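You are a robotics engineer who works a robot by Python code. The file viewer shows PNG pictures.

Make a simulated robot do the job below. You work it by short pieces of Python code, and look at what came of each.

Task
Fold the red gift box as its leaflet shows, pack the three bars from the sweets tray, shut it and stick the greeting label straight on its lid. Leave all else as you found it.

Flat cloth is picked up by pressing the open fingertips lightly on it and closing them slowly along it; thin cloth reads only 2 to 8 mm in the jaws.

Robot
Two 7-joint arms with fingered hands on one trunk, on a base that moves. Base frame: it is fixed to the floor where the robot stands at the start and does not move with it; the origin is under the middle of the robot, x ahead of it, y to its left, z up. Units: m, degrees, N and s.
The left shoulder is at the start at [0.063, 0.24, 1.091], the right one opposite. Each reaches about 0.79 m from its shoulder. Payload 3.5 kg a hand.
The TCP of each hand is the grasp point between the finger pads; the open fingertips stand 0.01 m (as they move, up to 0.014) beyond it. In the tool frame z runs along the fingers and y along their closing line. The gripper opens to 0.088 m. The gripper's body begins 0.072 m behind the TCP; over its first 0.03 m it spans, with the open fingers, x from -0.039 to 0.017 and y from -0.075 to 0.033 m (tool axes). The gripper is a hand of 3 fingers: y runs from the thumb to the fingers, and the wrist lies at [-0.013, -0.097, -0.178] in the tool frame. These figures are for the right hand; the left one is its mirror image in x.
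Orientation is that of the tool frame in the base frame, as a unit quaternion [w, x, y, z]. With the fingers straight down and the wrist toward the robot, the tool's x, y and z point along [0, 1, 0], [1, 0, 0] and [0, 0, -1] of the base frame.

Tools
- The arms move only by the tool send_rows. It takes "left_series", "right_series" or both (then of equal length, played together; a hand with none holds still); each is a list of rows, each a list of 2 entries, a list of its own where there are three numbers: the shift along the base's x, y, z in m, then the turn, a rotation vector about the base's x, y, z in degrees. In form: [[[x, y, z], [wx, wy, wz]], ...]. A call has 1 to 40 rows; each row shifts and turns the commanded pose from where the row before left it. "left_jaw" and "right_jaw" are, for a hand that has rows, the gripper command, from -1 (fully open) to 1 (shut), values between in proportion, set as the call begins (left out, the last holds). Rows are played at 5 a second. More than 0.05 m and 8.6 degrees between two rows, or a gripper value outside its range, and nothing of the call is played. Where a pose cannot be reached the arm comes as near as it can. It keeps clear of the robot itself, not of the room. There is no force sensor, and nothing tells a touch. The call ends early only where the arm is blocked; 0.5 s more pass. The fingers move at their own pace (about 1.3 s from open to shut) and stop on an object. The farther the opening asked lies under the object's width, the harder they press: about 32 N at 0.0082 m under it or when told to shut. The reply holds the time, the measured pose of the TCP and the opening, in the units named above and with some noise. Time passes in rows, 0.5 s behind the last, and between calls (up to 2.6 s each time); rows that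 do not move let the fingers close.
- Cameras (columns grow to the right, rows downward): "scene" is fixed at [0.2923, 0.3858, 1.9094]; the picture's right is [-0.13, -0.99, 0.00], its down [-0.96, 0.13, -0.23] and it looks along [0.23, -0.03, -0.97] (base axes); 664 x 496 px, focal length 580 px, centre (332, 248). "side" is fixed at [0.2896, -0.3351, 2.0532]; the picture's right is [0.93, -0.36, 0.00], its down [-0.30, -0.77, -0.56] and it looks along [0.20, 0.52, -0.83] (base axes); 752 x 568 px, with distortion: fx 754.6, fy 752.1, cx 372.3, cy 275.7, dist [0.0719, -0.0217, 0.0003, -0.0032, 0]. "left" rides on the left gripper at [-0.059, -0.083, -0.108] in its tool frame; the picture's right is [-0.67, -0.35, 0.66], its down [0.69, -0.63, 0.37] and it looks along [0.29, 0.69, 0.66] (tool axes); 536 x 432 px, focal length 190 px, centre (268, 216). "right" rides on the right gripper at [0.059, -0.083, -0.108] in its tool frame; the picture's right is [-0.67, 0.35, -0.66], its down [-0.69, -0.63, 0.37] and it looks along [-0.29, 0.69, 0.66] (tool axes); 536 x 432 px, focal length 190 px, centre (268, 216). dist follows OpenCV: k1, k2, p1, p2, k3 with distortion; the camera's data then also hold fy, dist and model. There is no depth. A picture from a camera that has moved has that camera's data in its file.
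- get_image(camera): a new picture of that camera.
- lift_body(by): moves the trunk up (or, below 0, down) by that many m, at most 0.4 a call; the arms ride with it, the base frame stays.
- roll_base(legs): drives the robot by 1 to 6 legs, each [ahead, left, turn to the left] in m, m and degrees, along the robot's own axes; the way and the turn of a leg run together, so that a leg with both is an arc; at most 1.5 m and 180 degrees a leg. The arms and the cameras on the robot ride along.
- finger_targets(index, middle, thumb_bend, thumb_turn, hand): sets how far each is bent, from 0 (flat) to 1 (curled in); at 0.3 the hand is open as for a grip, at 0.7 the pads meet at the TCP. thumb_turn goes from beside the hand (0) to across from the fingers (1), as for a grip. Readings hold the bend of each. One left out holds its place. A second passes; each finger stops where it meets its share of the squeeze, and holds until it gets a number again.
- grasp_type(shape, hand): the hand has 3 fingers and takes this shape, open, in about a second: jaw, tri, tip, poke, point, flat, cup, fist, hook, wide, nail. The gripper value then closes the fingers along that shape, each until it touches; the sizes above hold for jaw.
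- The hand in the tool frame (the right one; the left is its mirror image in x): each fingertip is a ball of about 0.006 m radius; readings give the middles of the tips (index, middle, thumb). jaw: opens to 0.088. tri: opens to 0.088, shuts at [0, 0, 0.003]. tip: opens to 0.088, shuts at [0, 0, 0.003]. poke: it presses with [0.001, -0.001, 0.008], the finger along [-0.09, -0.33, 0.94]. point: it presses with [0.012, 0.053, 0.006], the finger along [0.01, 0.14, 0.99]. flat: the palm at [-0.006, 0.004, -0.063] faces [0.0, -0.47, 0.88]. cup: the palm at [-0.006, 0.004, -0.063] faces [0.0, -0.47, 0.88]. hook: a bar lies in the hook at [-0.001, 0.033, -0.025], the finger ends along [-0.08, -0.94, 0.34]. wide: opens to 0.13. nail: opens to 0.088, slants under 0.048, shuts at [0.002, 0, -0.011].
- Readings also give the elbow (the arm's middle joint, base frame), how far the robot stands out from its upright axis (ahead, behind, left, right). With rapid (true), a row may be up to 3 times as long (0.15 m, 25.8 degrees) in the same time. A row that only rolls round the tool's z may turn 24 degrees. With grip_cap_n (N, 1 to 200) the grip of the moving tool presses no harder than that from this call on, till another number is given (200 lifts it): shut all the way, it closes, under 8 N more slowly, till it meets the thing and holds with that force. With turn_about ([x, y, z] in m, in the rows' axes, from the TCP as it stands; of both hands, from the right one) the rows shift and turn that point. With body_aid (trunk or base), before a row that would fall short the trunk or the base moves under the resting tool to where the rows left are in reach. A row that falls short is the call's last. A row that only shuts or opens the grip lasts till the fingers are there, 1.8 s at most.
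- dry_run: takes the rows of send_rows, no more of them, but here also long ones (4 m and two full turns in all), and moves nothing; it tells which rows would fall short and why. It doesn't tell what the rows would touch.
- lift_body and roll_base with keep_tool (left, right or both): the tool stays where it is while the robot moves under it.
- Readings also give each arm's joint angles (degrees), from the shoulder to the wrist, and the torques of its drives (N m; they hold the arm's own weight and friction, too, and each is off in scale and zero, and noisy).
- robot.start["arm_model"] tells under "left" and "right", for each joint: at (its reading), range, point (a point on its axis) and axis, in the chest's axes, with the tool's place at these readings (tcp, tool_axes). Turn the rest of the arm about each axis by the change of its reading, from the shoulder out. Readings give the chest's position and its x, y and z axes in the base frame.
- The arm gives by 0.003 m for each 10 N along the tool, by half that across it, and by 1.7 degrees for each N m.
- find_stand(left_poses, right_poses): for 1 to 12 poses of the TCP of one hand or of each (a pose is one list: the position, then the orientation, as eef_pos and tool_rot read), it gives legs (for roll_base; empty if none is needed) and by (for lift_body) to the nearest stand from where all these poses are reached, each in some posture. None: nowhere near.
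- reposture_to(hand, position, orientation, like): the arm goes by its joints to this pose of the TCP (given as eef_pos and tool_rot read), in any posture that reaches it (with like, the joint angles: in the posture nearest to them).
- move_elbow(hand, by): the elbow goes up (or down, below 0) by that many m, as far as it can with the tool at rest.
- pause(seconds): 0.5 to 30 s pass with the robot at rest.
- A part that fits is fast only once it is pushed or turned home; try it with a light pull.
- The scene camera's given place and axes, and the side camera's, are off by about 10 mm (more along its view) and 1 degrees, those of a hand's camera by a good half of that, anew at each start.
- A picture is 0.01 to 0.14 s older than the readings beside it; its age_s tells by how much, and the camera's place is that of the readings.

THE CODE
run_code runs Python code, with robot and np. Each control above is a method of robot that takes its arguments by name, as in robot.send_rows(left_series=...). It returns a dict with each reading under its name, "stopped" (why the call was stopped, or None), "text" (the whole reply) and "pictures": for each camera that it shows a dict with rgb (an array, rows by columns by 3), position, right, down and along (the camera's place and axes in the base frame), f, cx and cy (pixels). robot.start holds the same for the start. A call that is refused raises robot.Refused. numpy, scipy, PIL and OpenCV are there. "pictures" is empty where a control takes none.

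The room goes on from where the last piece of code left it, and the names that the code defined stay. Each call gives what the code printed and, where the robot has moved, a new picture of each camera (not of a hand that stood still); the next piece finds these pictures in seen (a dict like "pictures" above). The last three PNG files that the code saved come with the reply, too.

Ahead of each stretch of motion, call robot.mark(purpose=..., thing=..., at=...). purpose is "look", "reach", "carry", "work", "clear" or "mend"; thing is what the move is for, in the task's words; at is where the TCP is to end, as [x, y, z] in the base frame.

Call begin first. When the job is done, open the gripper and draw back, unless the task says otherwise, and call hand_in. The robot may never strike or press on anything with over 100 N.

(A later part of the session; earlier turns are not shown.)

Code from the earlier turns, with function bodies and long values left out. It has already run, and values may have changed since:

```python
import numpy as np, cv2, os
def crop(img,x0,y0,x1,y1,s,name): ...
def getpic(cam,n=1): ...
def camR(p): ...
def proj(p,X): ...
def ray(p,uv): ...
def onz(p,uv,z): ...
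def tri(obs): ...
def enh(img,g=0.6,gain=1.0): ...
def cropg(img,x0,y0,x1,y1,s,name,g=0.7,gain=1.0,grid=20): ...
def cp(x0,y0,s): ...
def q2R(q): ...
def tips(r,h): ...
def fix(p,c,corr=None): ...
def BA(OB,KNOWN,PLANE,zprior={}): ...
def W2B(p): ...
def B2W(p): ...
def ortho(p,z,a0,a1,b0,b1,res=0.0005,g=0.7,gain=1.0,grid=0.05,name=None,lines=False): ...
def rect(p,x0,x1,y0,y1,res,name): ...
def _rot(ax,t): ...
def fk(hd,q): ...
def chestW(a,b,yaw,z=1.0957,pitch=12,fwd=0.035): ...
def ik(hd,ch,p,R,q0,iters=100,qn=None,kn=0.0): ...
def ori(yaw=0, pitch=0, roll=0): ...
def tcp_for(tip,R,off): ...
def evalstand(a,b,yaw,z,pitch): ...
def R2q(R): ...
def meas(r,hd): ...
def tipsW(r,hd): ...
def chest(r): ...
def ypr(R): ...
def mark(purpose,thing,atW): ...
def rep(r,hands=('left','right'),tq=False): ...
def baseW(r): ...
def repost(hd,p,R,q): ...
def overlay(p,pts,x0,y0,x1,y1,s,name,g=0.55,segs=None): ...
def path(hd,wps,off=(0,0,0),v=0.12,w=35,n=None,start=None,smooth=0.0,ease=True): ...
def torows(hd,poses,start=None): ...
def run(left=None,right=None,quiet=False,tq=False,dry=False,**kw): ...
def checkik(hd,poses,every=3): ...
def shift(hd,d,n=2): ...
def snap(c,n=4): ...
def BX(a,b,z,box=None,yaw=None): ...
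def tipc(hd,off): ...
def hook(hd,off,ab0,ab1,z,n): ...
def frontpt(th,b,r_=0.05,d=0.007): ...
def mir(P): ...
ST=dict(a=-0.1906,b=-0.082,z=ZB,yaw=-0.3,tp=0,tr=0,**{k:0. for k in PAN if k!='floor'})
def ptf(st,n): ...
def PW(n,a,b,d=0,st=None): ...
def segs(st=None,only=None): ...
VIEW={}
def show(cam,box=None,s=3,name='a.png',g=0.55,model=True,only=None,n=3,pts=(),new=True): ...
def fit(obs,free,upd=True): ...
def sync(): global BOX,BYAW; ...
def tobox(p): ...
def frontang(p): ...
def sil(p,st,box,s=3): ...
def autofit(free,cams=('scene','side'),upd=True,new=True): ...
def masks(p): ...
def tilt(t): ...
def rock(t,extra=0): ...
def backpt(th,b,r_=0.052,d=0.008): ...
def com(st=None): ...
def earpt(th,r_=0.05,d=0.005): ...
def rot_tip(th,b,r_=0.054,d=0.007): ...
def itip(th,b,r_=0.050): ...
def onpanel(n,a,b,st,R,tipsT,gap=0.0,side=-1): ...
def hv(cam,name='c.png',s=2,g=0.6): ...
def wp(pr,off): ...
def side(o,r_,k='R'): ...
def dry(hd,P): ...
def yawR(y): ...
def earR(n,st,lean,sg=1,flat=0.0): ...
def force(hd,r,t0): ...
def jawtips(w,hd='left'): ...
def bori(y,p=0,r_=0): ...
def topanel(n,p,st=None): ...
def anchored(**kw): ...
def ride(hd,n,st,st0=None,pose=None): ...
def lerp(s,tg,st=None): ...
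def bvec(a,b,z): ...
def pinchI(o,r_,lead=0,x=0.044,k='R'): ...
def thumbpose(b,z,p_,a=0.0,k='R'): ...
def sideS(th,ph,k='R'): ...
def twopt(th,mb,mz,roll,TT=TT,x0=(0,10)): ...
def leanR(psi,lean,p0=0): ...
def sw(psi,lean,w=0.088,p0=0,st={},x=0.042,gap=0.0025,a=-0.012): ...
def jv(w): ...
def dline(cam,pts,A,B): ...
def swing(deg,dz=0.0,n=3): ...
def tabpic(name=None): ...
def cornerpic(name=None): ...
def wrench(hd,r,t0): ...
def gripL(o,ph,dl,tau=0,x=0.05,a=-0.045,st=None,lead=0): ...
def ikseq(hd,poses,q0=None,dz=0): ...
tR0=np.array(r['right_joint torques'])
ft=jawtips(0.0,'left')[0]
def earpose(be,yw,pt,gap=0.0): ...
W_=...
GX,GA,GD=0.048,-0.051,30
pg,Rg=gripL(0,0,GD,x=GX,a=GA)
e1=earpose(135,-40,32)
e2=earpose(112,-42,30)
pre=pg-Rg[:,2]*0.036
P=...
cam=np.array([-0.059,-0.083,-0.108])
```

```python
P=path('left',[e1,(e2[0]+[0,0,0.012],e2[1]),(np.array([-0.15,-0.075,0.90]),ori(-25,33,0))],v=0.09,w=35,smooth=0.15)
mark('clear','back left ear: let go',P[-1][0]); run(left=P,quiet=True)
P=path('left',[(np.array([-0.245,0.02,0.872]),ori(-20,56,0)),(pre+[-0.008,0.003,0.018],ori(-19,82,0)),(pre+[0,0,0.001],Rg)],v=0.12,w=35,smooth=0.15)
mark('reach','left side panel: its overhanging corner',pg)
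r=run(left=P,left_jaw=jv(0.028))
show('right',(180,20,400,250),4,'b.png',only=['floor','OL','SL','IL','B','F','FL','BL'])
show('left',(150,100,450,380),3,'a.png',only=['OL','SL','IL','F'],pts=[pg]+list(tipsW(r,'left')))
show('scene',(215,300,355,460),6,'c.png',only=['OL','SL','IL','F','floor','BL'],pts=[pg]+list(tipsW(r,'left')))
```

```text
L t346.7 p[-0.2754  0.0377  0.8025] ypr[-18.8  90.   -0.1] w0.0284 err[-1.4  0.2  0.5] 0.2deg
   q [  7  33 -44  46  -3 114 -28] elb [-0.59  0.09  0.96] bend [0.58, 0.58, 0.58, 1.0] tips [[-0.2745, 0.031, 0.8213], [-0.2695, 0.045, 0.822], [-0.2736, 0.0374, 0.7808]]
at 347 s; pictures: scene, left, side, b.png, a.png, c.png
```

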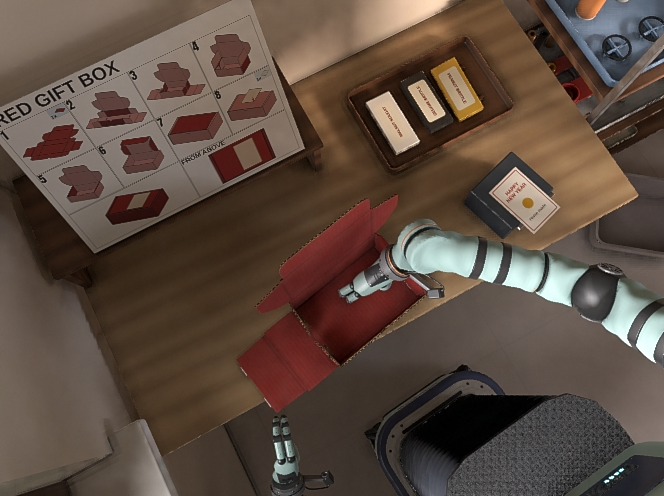

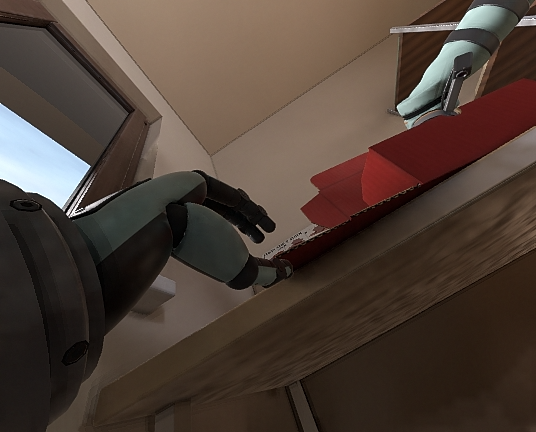

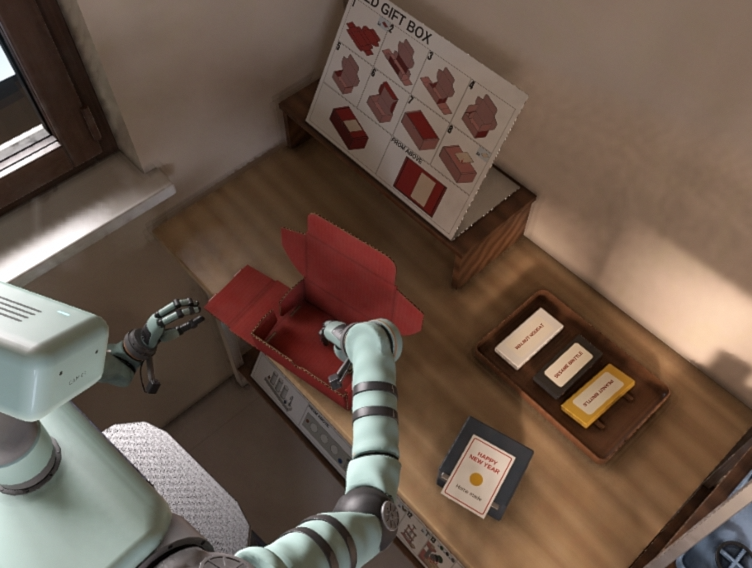

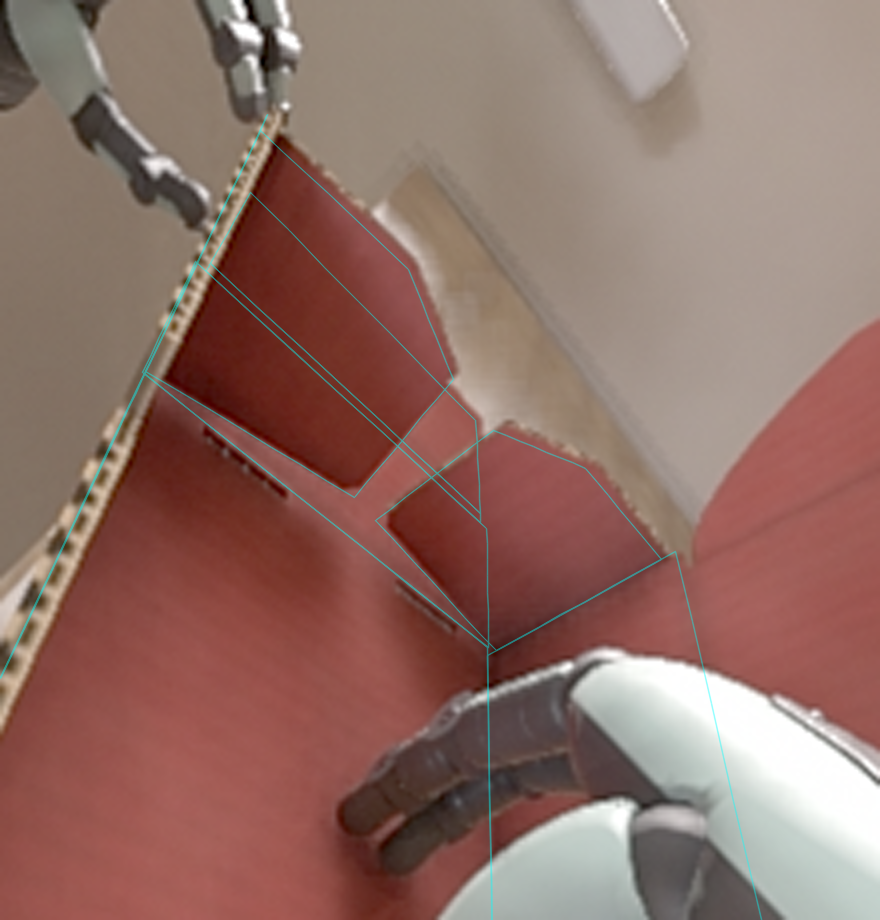

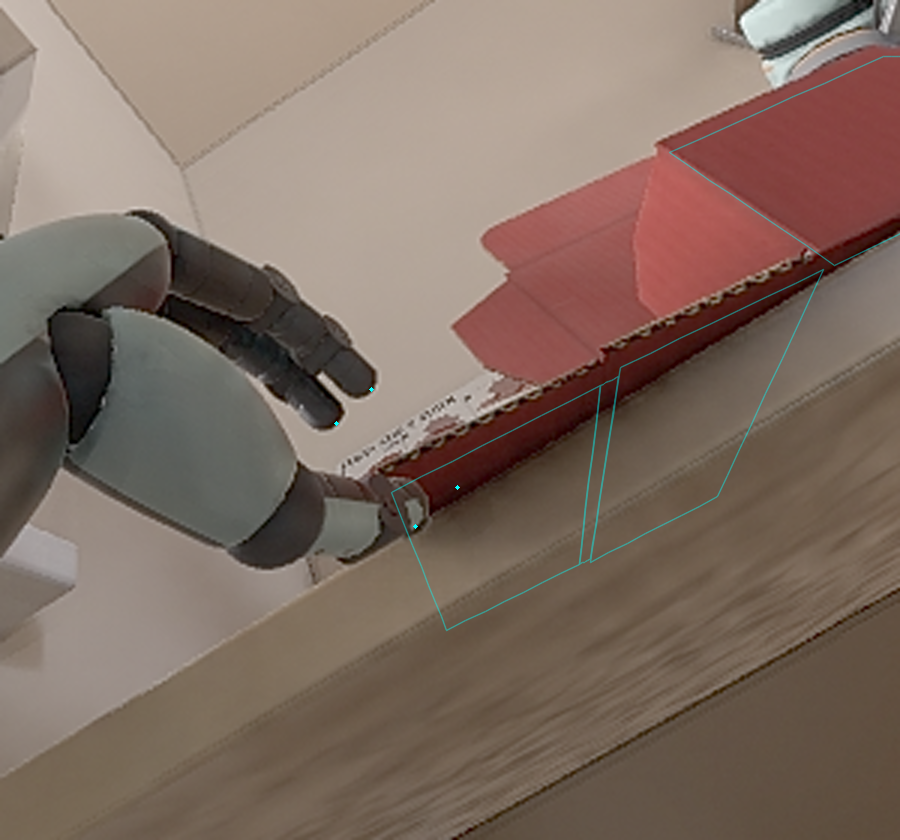

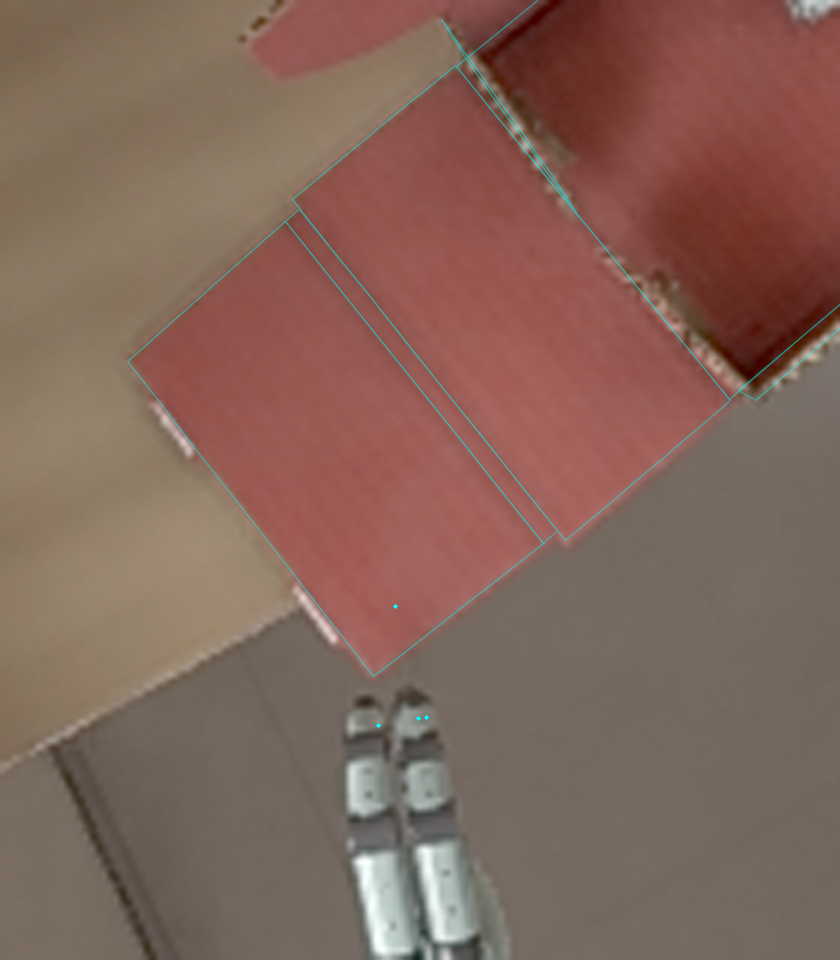

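```python
ST['BL']=84
show('left',(255,140,445,290),6,'a.png',model=False,g=0.45,n=5)
```

```text
at 347 s; pictures: a.png
```

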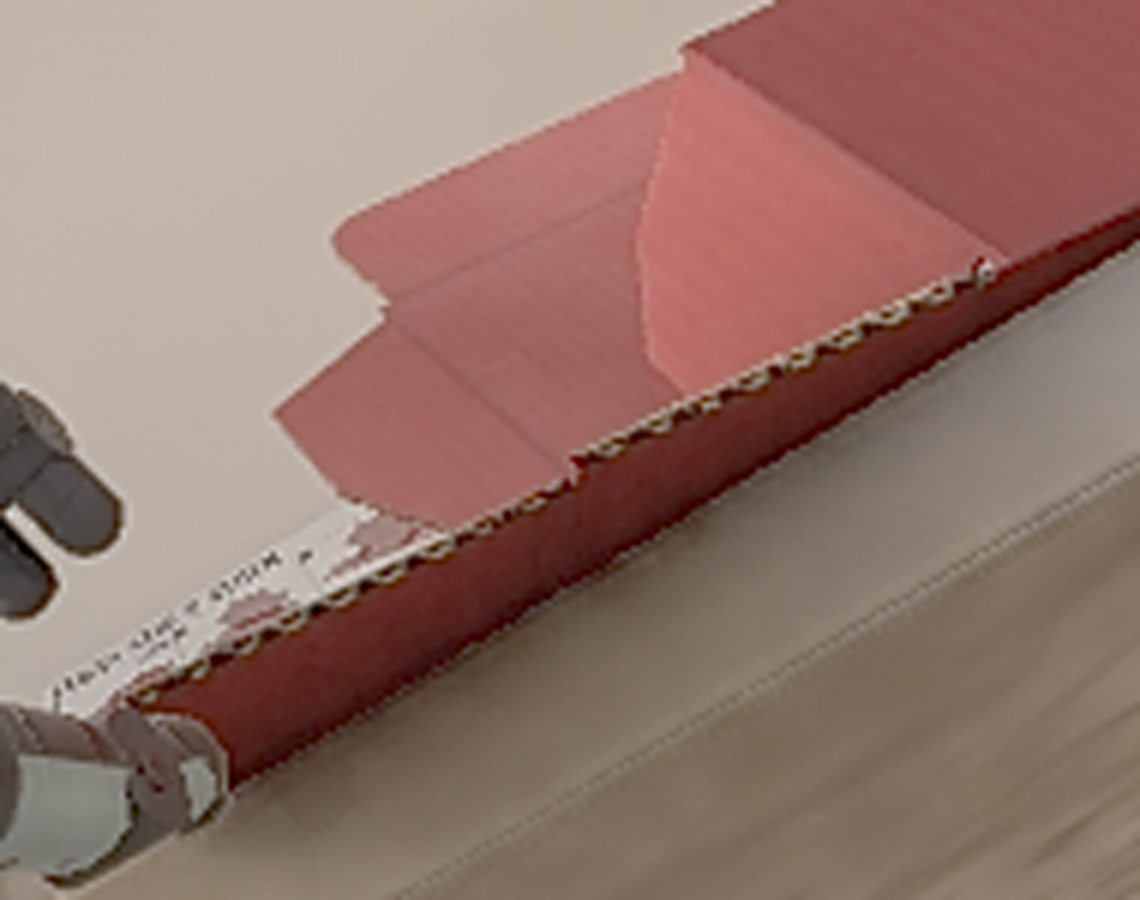

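```python
obs=[('left',(125,700),'IL',-0.0633,0.2495),('left',(570,458),'OL',-0.07,0.177),('left',(985,257),'floor',-0.07,0.109),('left',(680,48),'F',-0.137,0.107),('left',(648,358),'FL',-0.119,0.17)]
fit(obs,['a','b','z'],upd=False); fit(obs,['b','z'],upd=False); fit(obs,['a','b'],upd=False); fit(obs,['a','b','z','F'],upd=False)
pL=VIEW['left'][0]
for uv in [(232,792),(700,488),(1135,245)]:
    print([np.round(B2W(onz(pL,VIEW['left'][1](*uv),z)),4) for z in (0.800,0.803)])
for z in (0.802,0.805,0.808):
    print(z,[np.round(B2W(onz(pL,VIEW['left'][1](*uv),z)),4) for uv in [(125,700),(570,458),(985,257)]])
print(PW('IL',-0.0633,0.2495),PW('OL',-0.07,0.177),PW('floor',-0.07,0.109))
```

```text
{'a': -0.1475, 'b': -0.1898, 'z': 0.8079} res [-0.3  0.6  0.9  0.  -1.   1.4 -1.5 -0.6  2.3 -2.3]
{'b': -0.1909, 'z': 0.8096} res [ 1.4 -0.1  1.1  0.1 -2.1  2.1 -1.6  0.6  2.3 -2. ]
{'a': -0.1543, 'b': -0.1868} res [-3.9  4.9  1.7  1.9  3.5  1.5 -0.2 -2.1  3.4 -1.8]
{'a': -0.1481, 'b': -0.1898, 'z': 0.8079, 'F': 84.8} res [-0.6  0.4  0.9 -0.3 -0.9  1.  -1.7 -0.1  2.8 -1.6]
[array([-0.2346,  0.0374,  0.8   ]), array([-0.2285,  0.0381,  0.803 ])]
[array([-0.2395, -0.0433,  0.8   ]), array([-0.2335, -0.0457,  0.803 ])]
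[array([-0.2335, -0.1146,  0.8   ]), array([-0.2273, -0.1197,  0.803 ])]
0.802 [array([-0.2685,  0.0403,  0.802 ]), array([-0.2615, -0.0259,  0.802 ]), array([-0.2494, -0.0895,  0.802 ])]
0.805 [array([-0.2638,  0.0411,  0.805 ]), array([-0.2566, -0.0275,  0.805 ]), array([-0.244 , -0.0935,  0.805 ])]
0.808 [array([-0.259 ,  0.0419,  0.808 ]), array([-0.2516, -0.0292,  0.808 ]), array([-0.2386, -0.0976,  0.808 ])]
[-0.25554331  0.04172085  0.802     ] [-0.24788181 -0.03068385  0.802     ] [-0.23453398 -0.09736095  0.802     ]
at 347 s; pictures: none, as the robot has not moved
```

```python
OFFL=np.array([-0.0015,0,0.0025])
P=path('left',[(pg+OFFL,Rg)],n=4)
r=run(left=P,right=shift('right',[0,0,-0.002],4),quiet=True)
r=run(left=[P[-1]],left_jaw=1,grip_cap_n=200); rep(r,['right']); tL0=np.array(r['left_joint torques']); print(force('right',r,tR0))
show('left',(150,100,450,380),3,'a.png',model=False)
show('scene',(215,300,355,460),6,'c.png',only=['OL','SL','IL','F','floor','BL'],pts=list(tipsW(r,'left')))
```

```text
L t349.5 p[-0.241   0.0277  0.8029] ypr[-18.4  89.9  -0.1] w0.0003 err[ 0.4  1.7 -0.6] 0.3deg
   q [ 12  30 -44  42  -2 112 -26] elb [-0.56  0.08  0.95] bend [0.71, 0.71, 0.69, 1.0] tips [[-0.2409, 0.0219, 0.806], [-0.2361, 0.0343, 0.8068], [-0.239, 0.0261, 0.7968]]
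R t349.5 p[-0.1377 -0.2174  0.8123] ypr[81.6  0.7  0. ] w0.0567 err[-0.1  1.5  7.8] 0.8deg
   q [ 46  11 -41  65  78 -70 -20] elb [-0.34 -0.52  1.01] bend [0.44, 0.44, 0.45, 0.99] tips [[-0.1369, -0.1811, 0.8101], [-0.1237, -0.1841, 0.81], [-0.144, -0.254, 0.8096]]
[  0.6   0.8 -12.8]
at 349 s; pictures: scene, left, side, a.png, c.png
```

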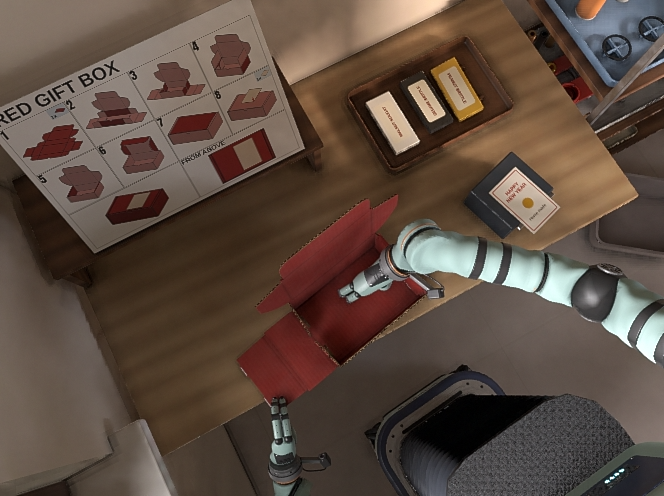

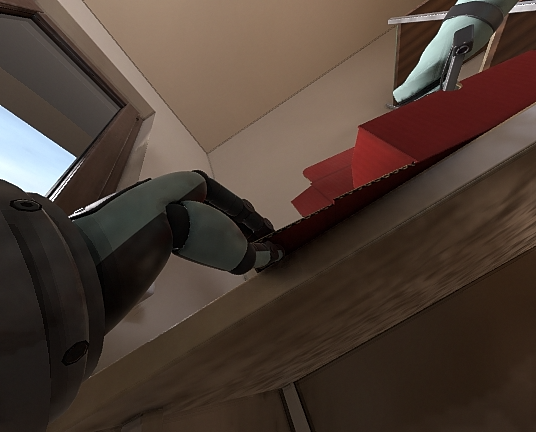

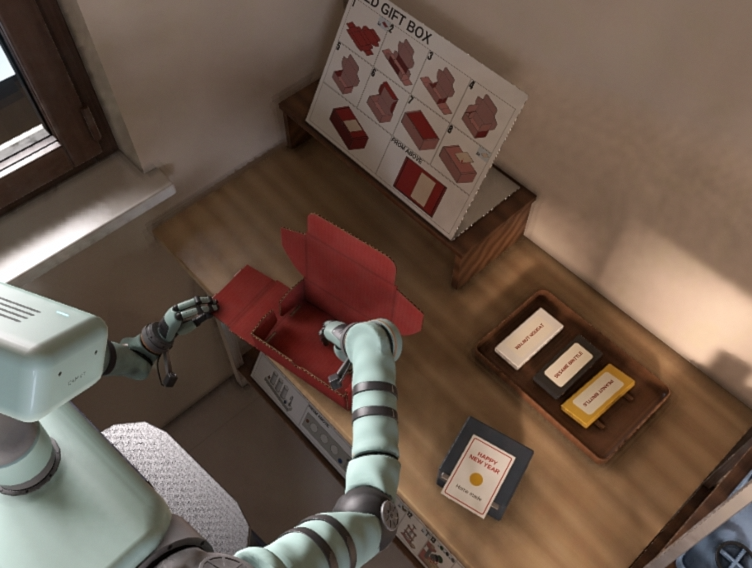

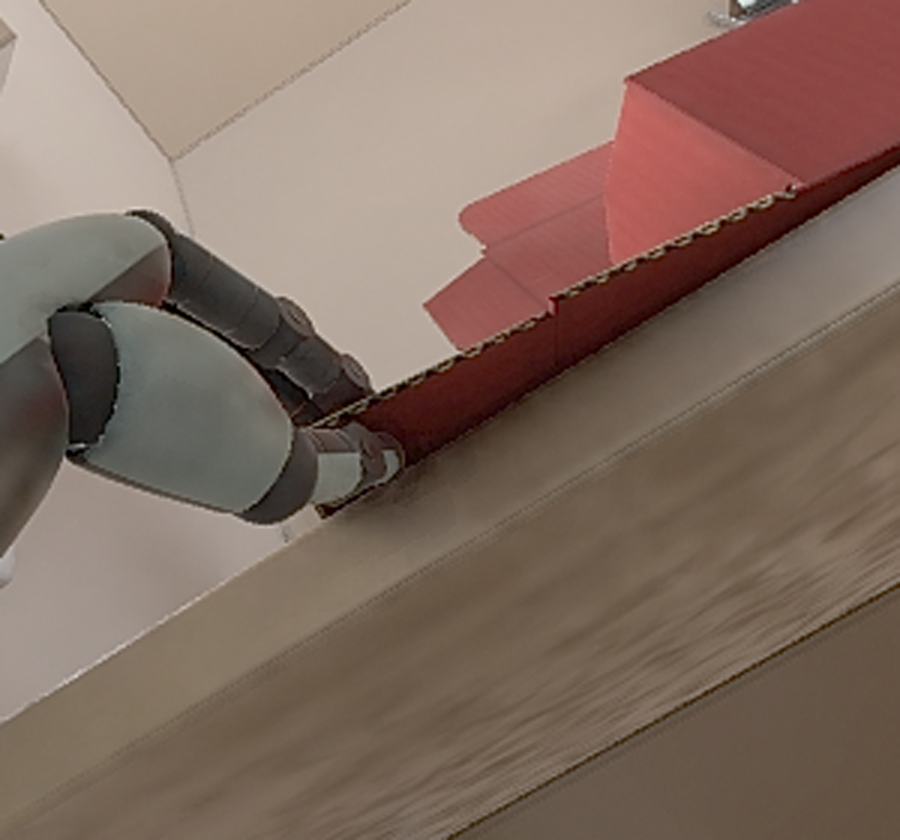

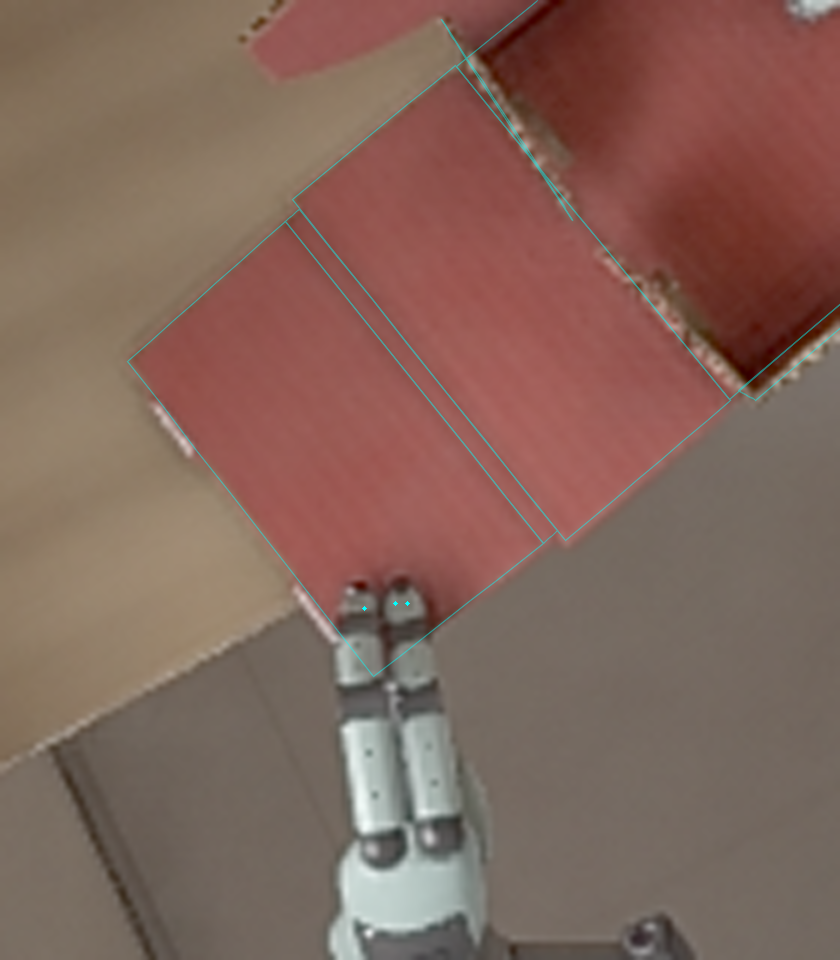

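```python
def gl(o,ph,lead=0):
    p,R=gripL(o,ph,GD,x=GX,a=GA,lead=lead); return p+OFFL,R
def seqL(keys,n):
    keys=np.array(keys,float); d=np.r_[0,np.cumsum(np.abs(np.diff(keys,axis=0))@np.array([0.7,1,1][:keys.shape[1]])+1e-6)]
    s=np.arange(1,n+1)/n; s=0.6*s+0.4*(3*s**2-2*s**3)
    return [tuple(np.interp(t*d[-1],d,keys[:,k]) for k in range(keys.shape[1])) for t in s]
P=[gl(*k) for k in seqL([(0,0,0),(10,12,6),(18,32,12),(22,58,12)],14)]
checkik('left',P)
mark('work','left side panel: lift it and crease its roll',P[-1][0])
r=run(left=P); rep(r,['right']); print(force('left',r,tL0),force('right',r,tR0))
ST.update(sideS(22,58,'L'))
show('left',(150,60,500,380),3,'a.png',only=['OL','SL','IL','F','floor'])
show('side',(190,230,340,370),6,'c.png',only=['OL','SL','IL','F','floor','BL'],pts=list(tipsW(r,'left')))
```

```text
left ik err 0.0002 margin 34 [ -3.  62. -32. 110.  21.  15. -39.] end [ -3.  62. -32. 110.  21.  15. -39.] elbow [-0.64  0.2   1.06]
L t352.6 p[-2.356e-01 -5.000e-04  8.725e-01] ypr[-48.   36.1  54.7] w0.0002 err[ 0.2  1.  -1.5] 0.2deg
   q [ -4  62 -32 110  22  15 -40] elb [-0.64  0.2   1.06] bend [0.71, 0.72, 0.69, 1.0] tips [[-0.2358, -0.0055, 0.8682], [-0.2296, 0.0025, 0.8791], [-0.2372, 0.0043, 0.8671]]
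R t352.6 p[-0.1378 -0.2172  0.8123] ypr[81.6  0.7  0. ] w0.0564 err[-0.2  1.7  7.8] 0.8deg
   q [ 46  11 -41  65  78 -70 -20] elb [-0.34 -0.52  1.01] bend [0.44, 0.44, 0.45, 0.99] tips [[-0.137, -0.1809, 0.8101], [-0.1241, -0.1848, 0.81], [-0.1441, -0.2539, 0.8096]]
[-13.2   5.2  10.6] [ -1.2   0.1 -11.7]
at 353 s; pictures: scene, left, side, a.png, c.png
```

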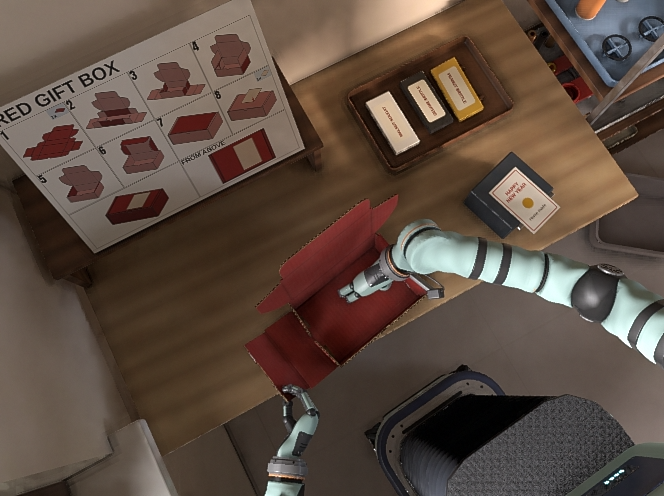

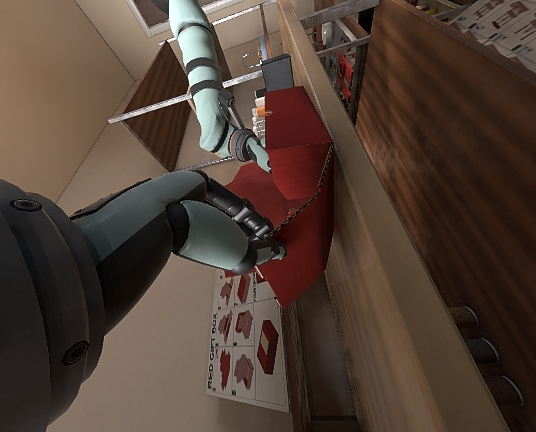

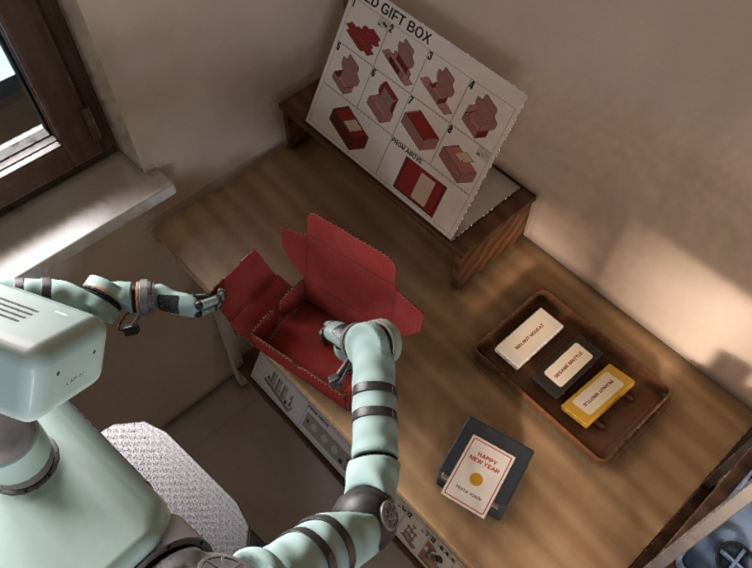

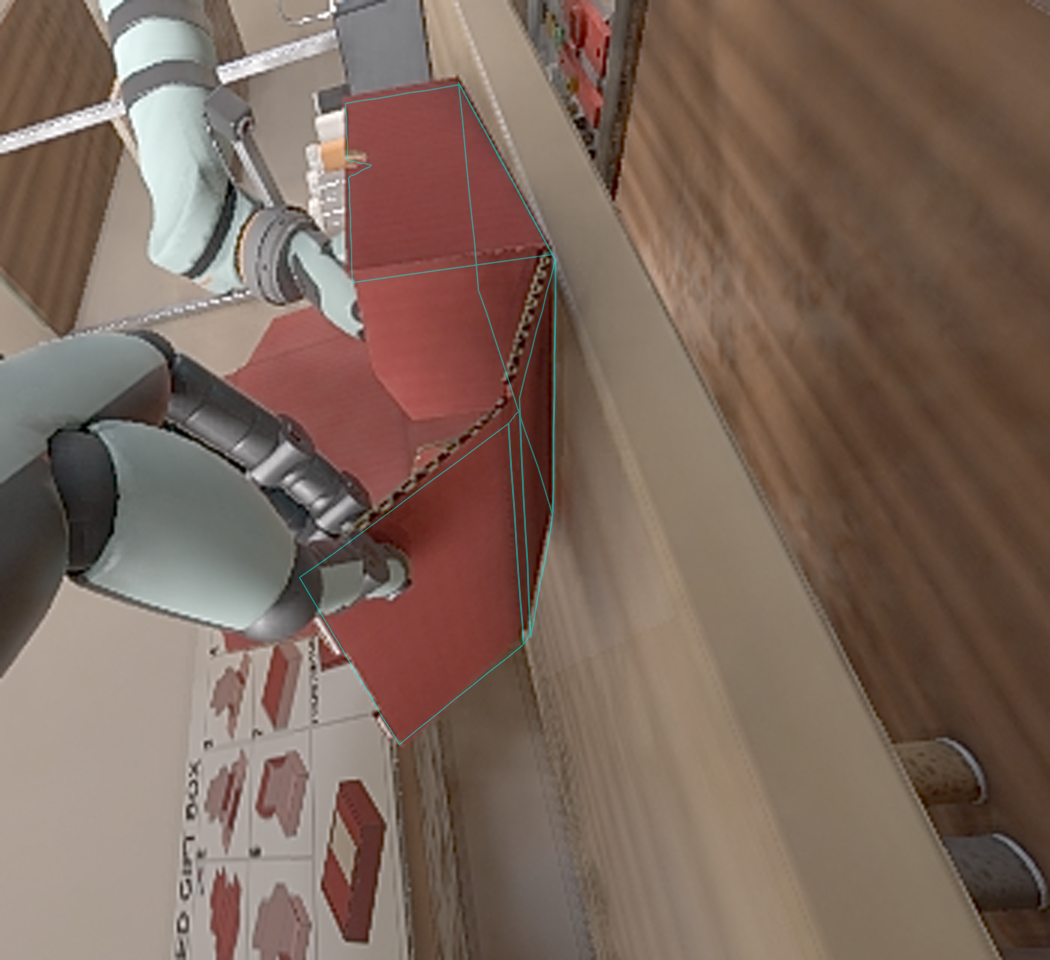

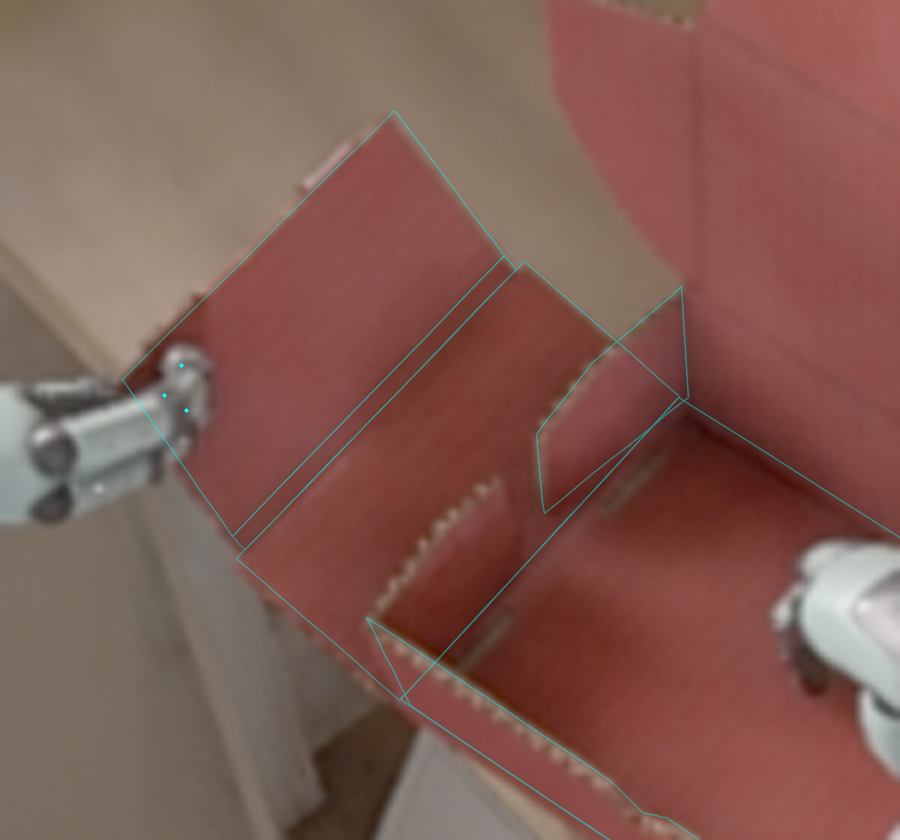

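```python
P=[gl(*k) for k in seqL([(22,58,12),(20,90,10),(15,121,8)],12)]
for o_ in ikseq('left',P)[::2]: print(*o_)
```

```text
[ -3  62 -32 112  23   9 -39] 0.0 32 [-0.64  0.2   1.06] [-0.4   0.09  0.94]
[ -2  61 -30 117  24  -6 -39] 0.0 26 [-0.64  0.2   1.06] [-0.4   0.07  0.97]
[  1  59 -31 122  24 -24 -38] 0.0 21 [-0.63  0.19  1.05] [-0.39  0.04  0.99]
[  5  57 -34 126  25 -42 -37] 0.0 18 [-0.61  0.19  1.04] [-0.39  0.    1.  ]
[ 10  53 -38 127  25 -59 -36] 0.0 17 [-0.58  0.17  1.02] [-0.38 -0.03  1.01]
[ 13  49 -42 126  26 -72 -36] 0.0 17 [-0.57  0.16  1.01] [-0.38 -0.06  1.01]
at 353 s; pictures: none, as the robot has not moved
```

```python
mark('work','left inner wall: crease its roll',P[-1][0])
r=run(left=P); rep(r,['right'])
ST.update(sideS(15,121,'L'))
show('left',(150,60,500,380),3,'a.png',only=['OL','SL','IL','F','floor'])
show('side',(190,230,340,370),6,'c.png',only=['OL','SL','IL','F','floor','BL'],pts=list(tipsW(r,'left')))
```

```text
L t355.5 p[-0.2266 -0.0509  0.8702] ypr[-126.3  -58.3   42.6] w0.0002 err[-0.6 -0.4  0.9] 0.3deg
   q [ 12  46 -41 127  25 -76 -38] elb [-0.56  0.15  1.  ] bend [0.71, 0.72, 0.69, 1.0] tips [[-0.2275, -0.0507, 0.8637], [-0.2193, -0.0542, 0.8751], [-0.2275, -0.0443, 0.8723]]
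R t355.5 p[-0.1378 -0.2173  0.8123] ypr[81.6  0.7  0. ] w0.0565 err[-0.2  1.6  7.8] 0.8deg
   q [ 46  11 -41  66  78 -70 -20] elb [-0.34 -0.52  1.01] bend [0.44, 0.44, 0.45, 0.99] tips [[-0.137, -0.181, 0.8101], [-0.1241, -0.1837, 0.8092], [-0.144, -0.254, 0.8096]]
at 356 s; pictures: scene, left, side, a.png, c.png
```

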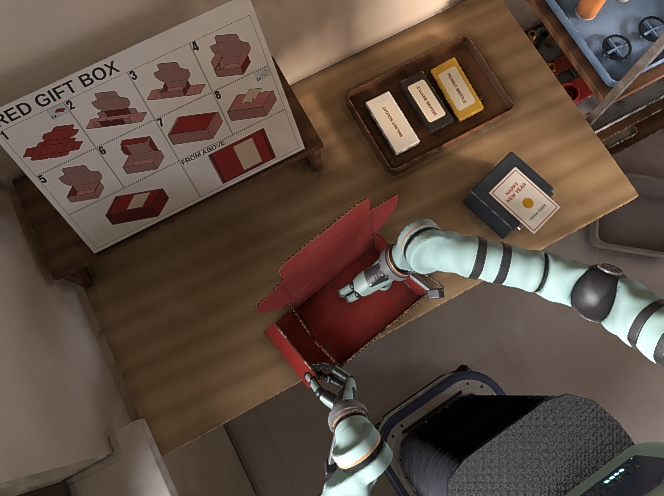

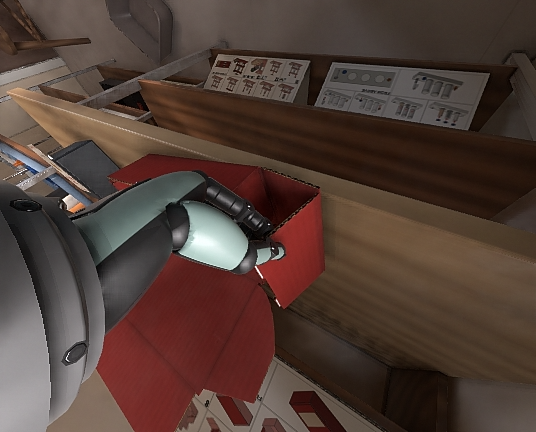

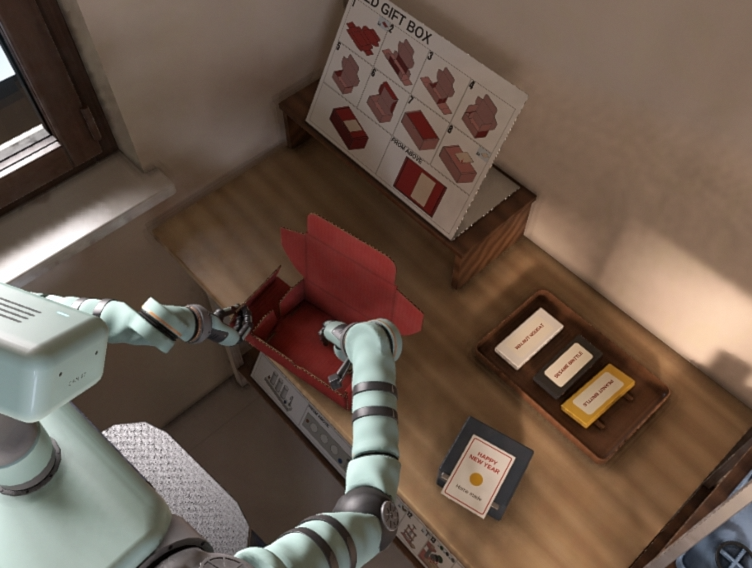

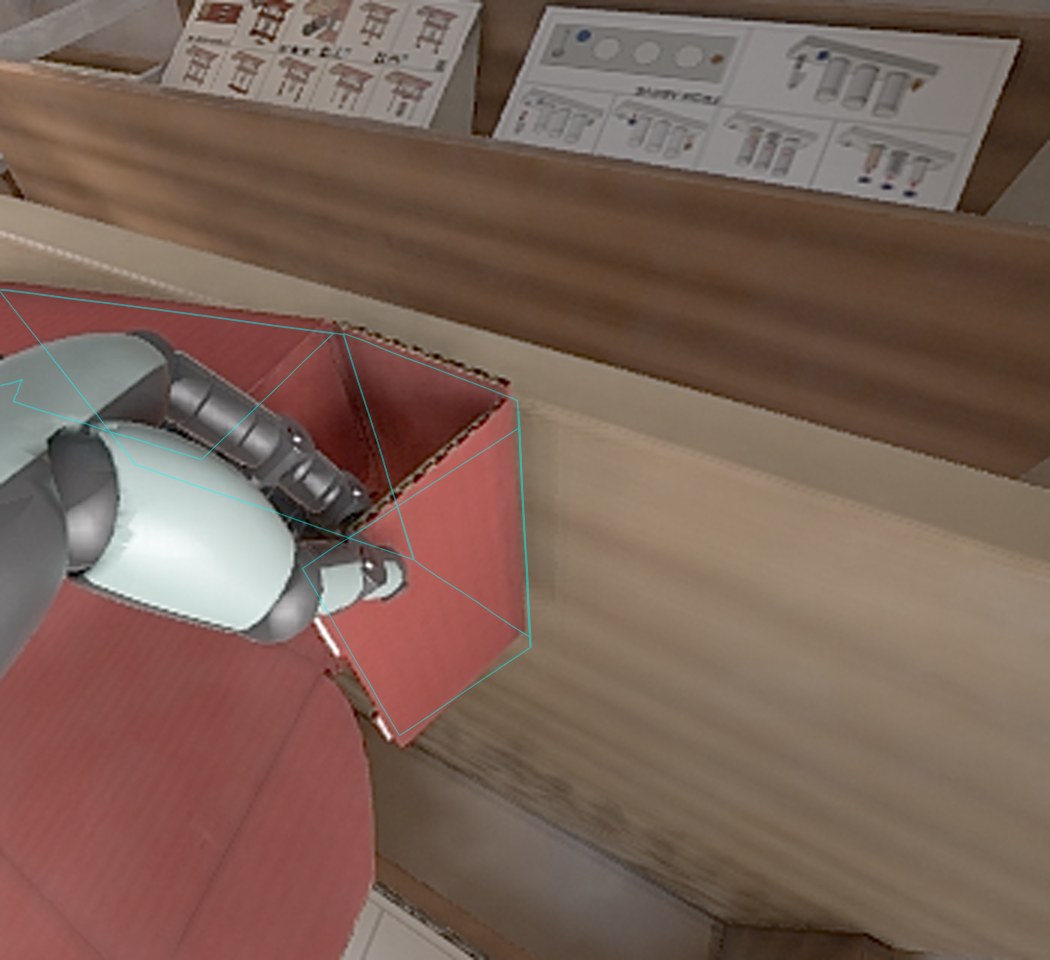

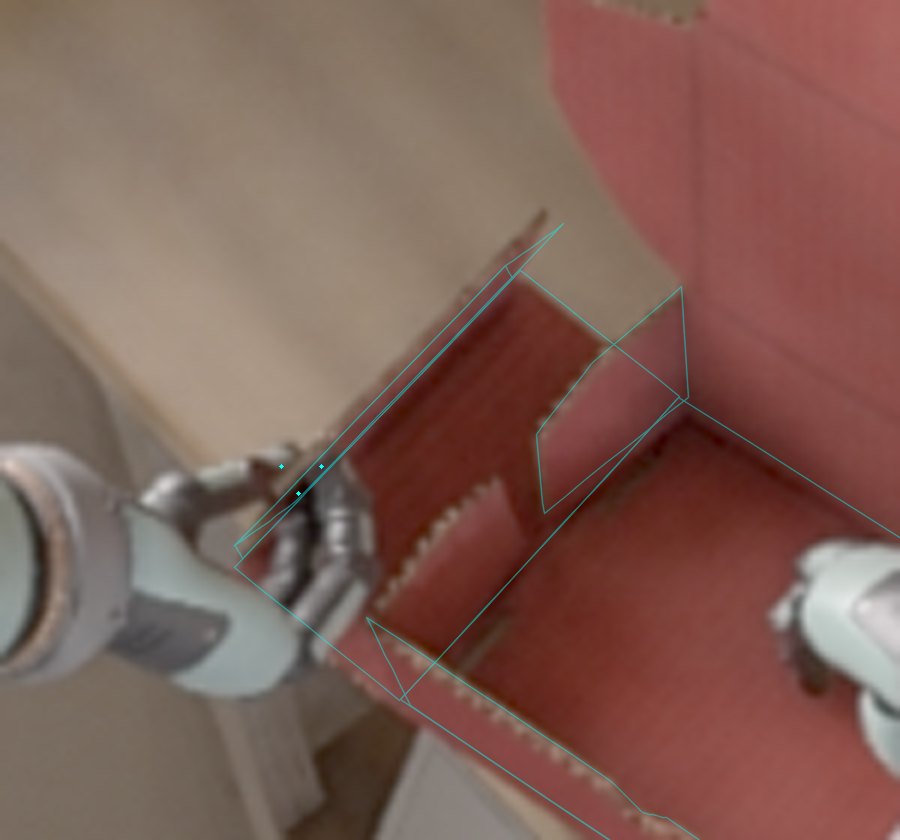

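```python
P=[gl(*k) for k in seqL([(15,121,8),(45,124,4),(70,132,2),(89,141,0)],11)]
checkik('left',P)
mark('work','left outer wall: raise it',P[-1][0])
r=run(left=P); rep(r,['right'])
ST.update(sideS(89,141,'L'))
show('left',(100,60,450,380),3,'a.png',only=['OL','SL','IL','F','floor'])
show('right',(180,0,400,230),4,'b.png',only=['floor','OL','SL','IL','B','F','FL','BL'])
show('scene',(235,280,375,420),6,'c.png',only=['OL','SL','IL','F','floor'],pts=list(tipsW(r,'left')))
```

```text
left ik err 0.0002 margin 15 [ 17.  41. -41. 129.  31. -90. -36.] end [  24.   26.  -47.  123.   31. -111.  -33.] elbow [-0.5   0.06  0.96]
L t358.2 p[-0.2091 -0.1317  0.9093] ypr[-132.5  -68.    33.2] w0.0002 err[ 0.8 -0.7  0.4] 0.5deg
   q [  24   26  -47  124   31 -112  -34] elb [-0.5   0.06  0.96] bend [0.71, 0.71, 0.7, 1.0] tips [[-0.2103, -0.1301, 0.903], [-0.2013, -0.1366, 0.9102], [-0.2088, -0.1261, 0.913]]
R t358.2 p[-0.1374 -0.2174  0.8123] ypr[81.6  0.7  0. ] w0.0566 err[0.2 1.5 7.8] 0.8deg
   q [ 46  11 -41  66  78 -70 -20] elb [-0.34 -0.52  1.01] bend [0.44, 0.44, 0.45, 0.99] tips [[-0.1365, -0.1811, 0.8101], [-0.1237, -0.1838, 0.8092], [-0.1436, -0.254, 0.8096]]
at 358 s; pictures: scene, left, side, a.png, b.png, c.png
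```

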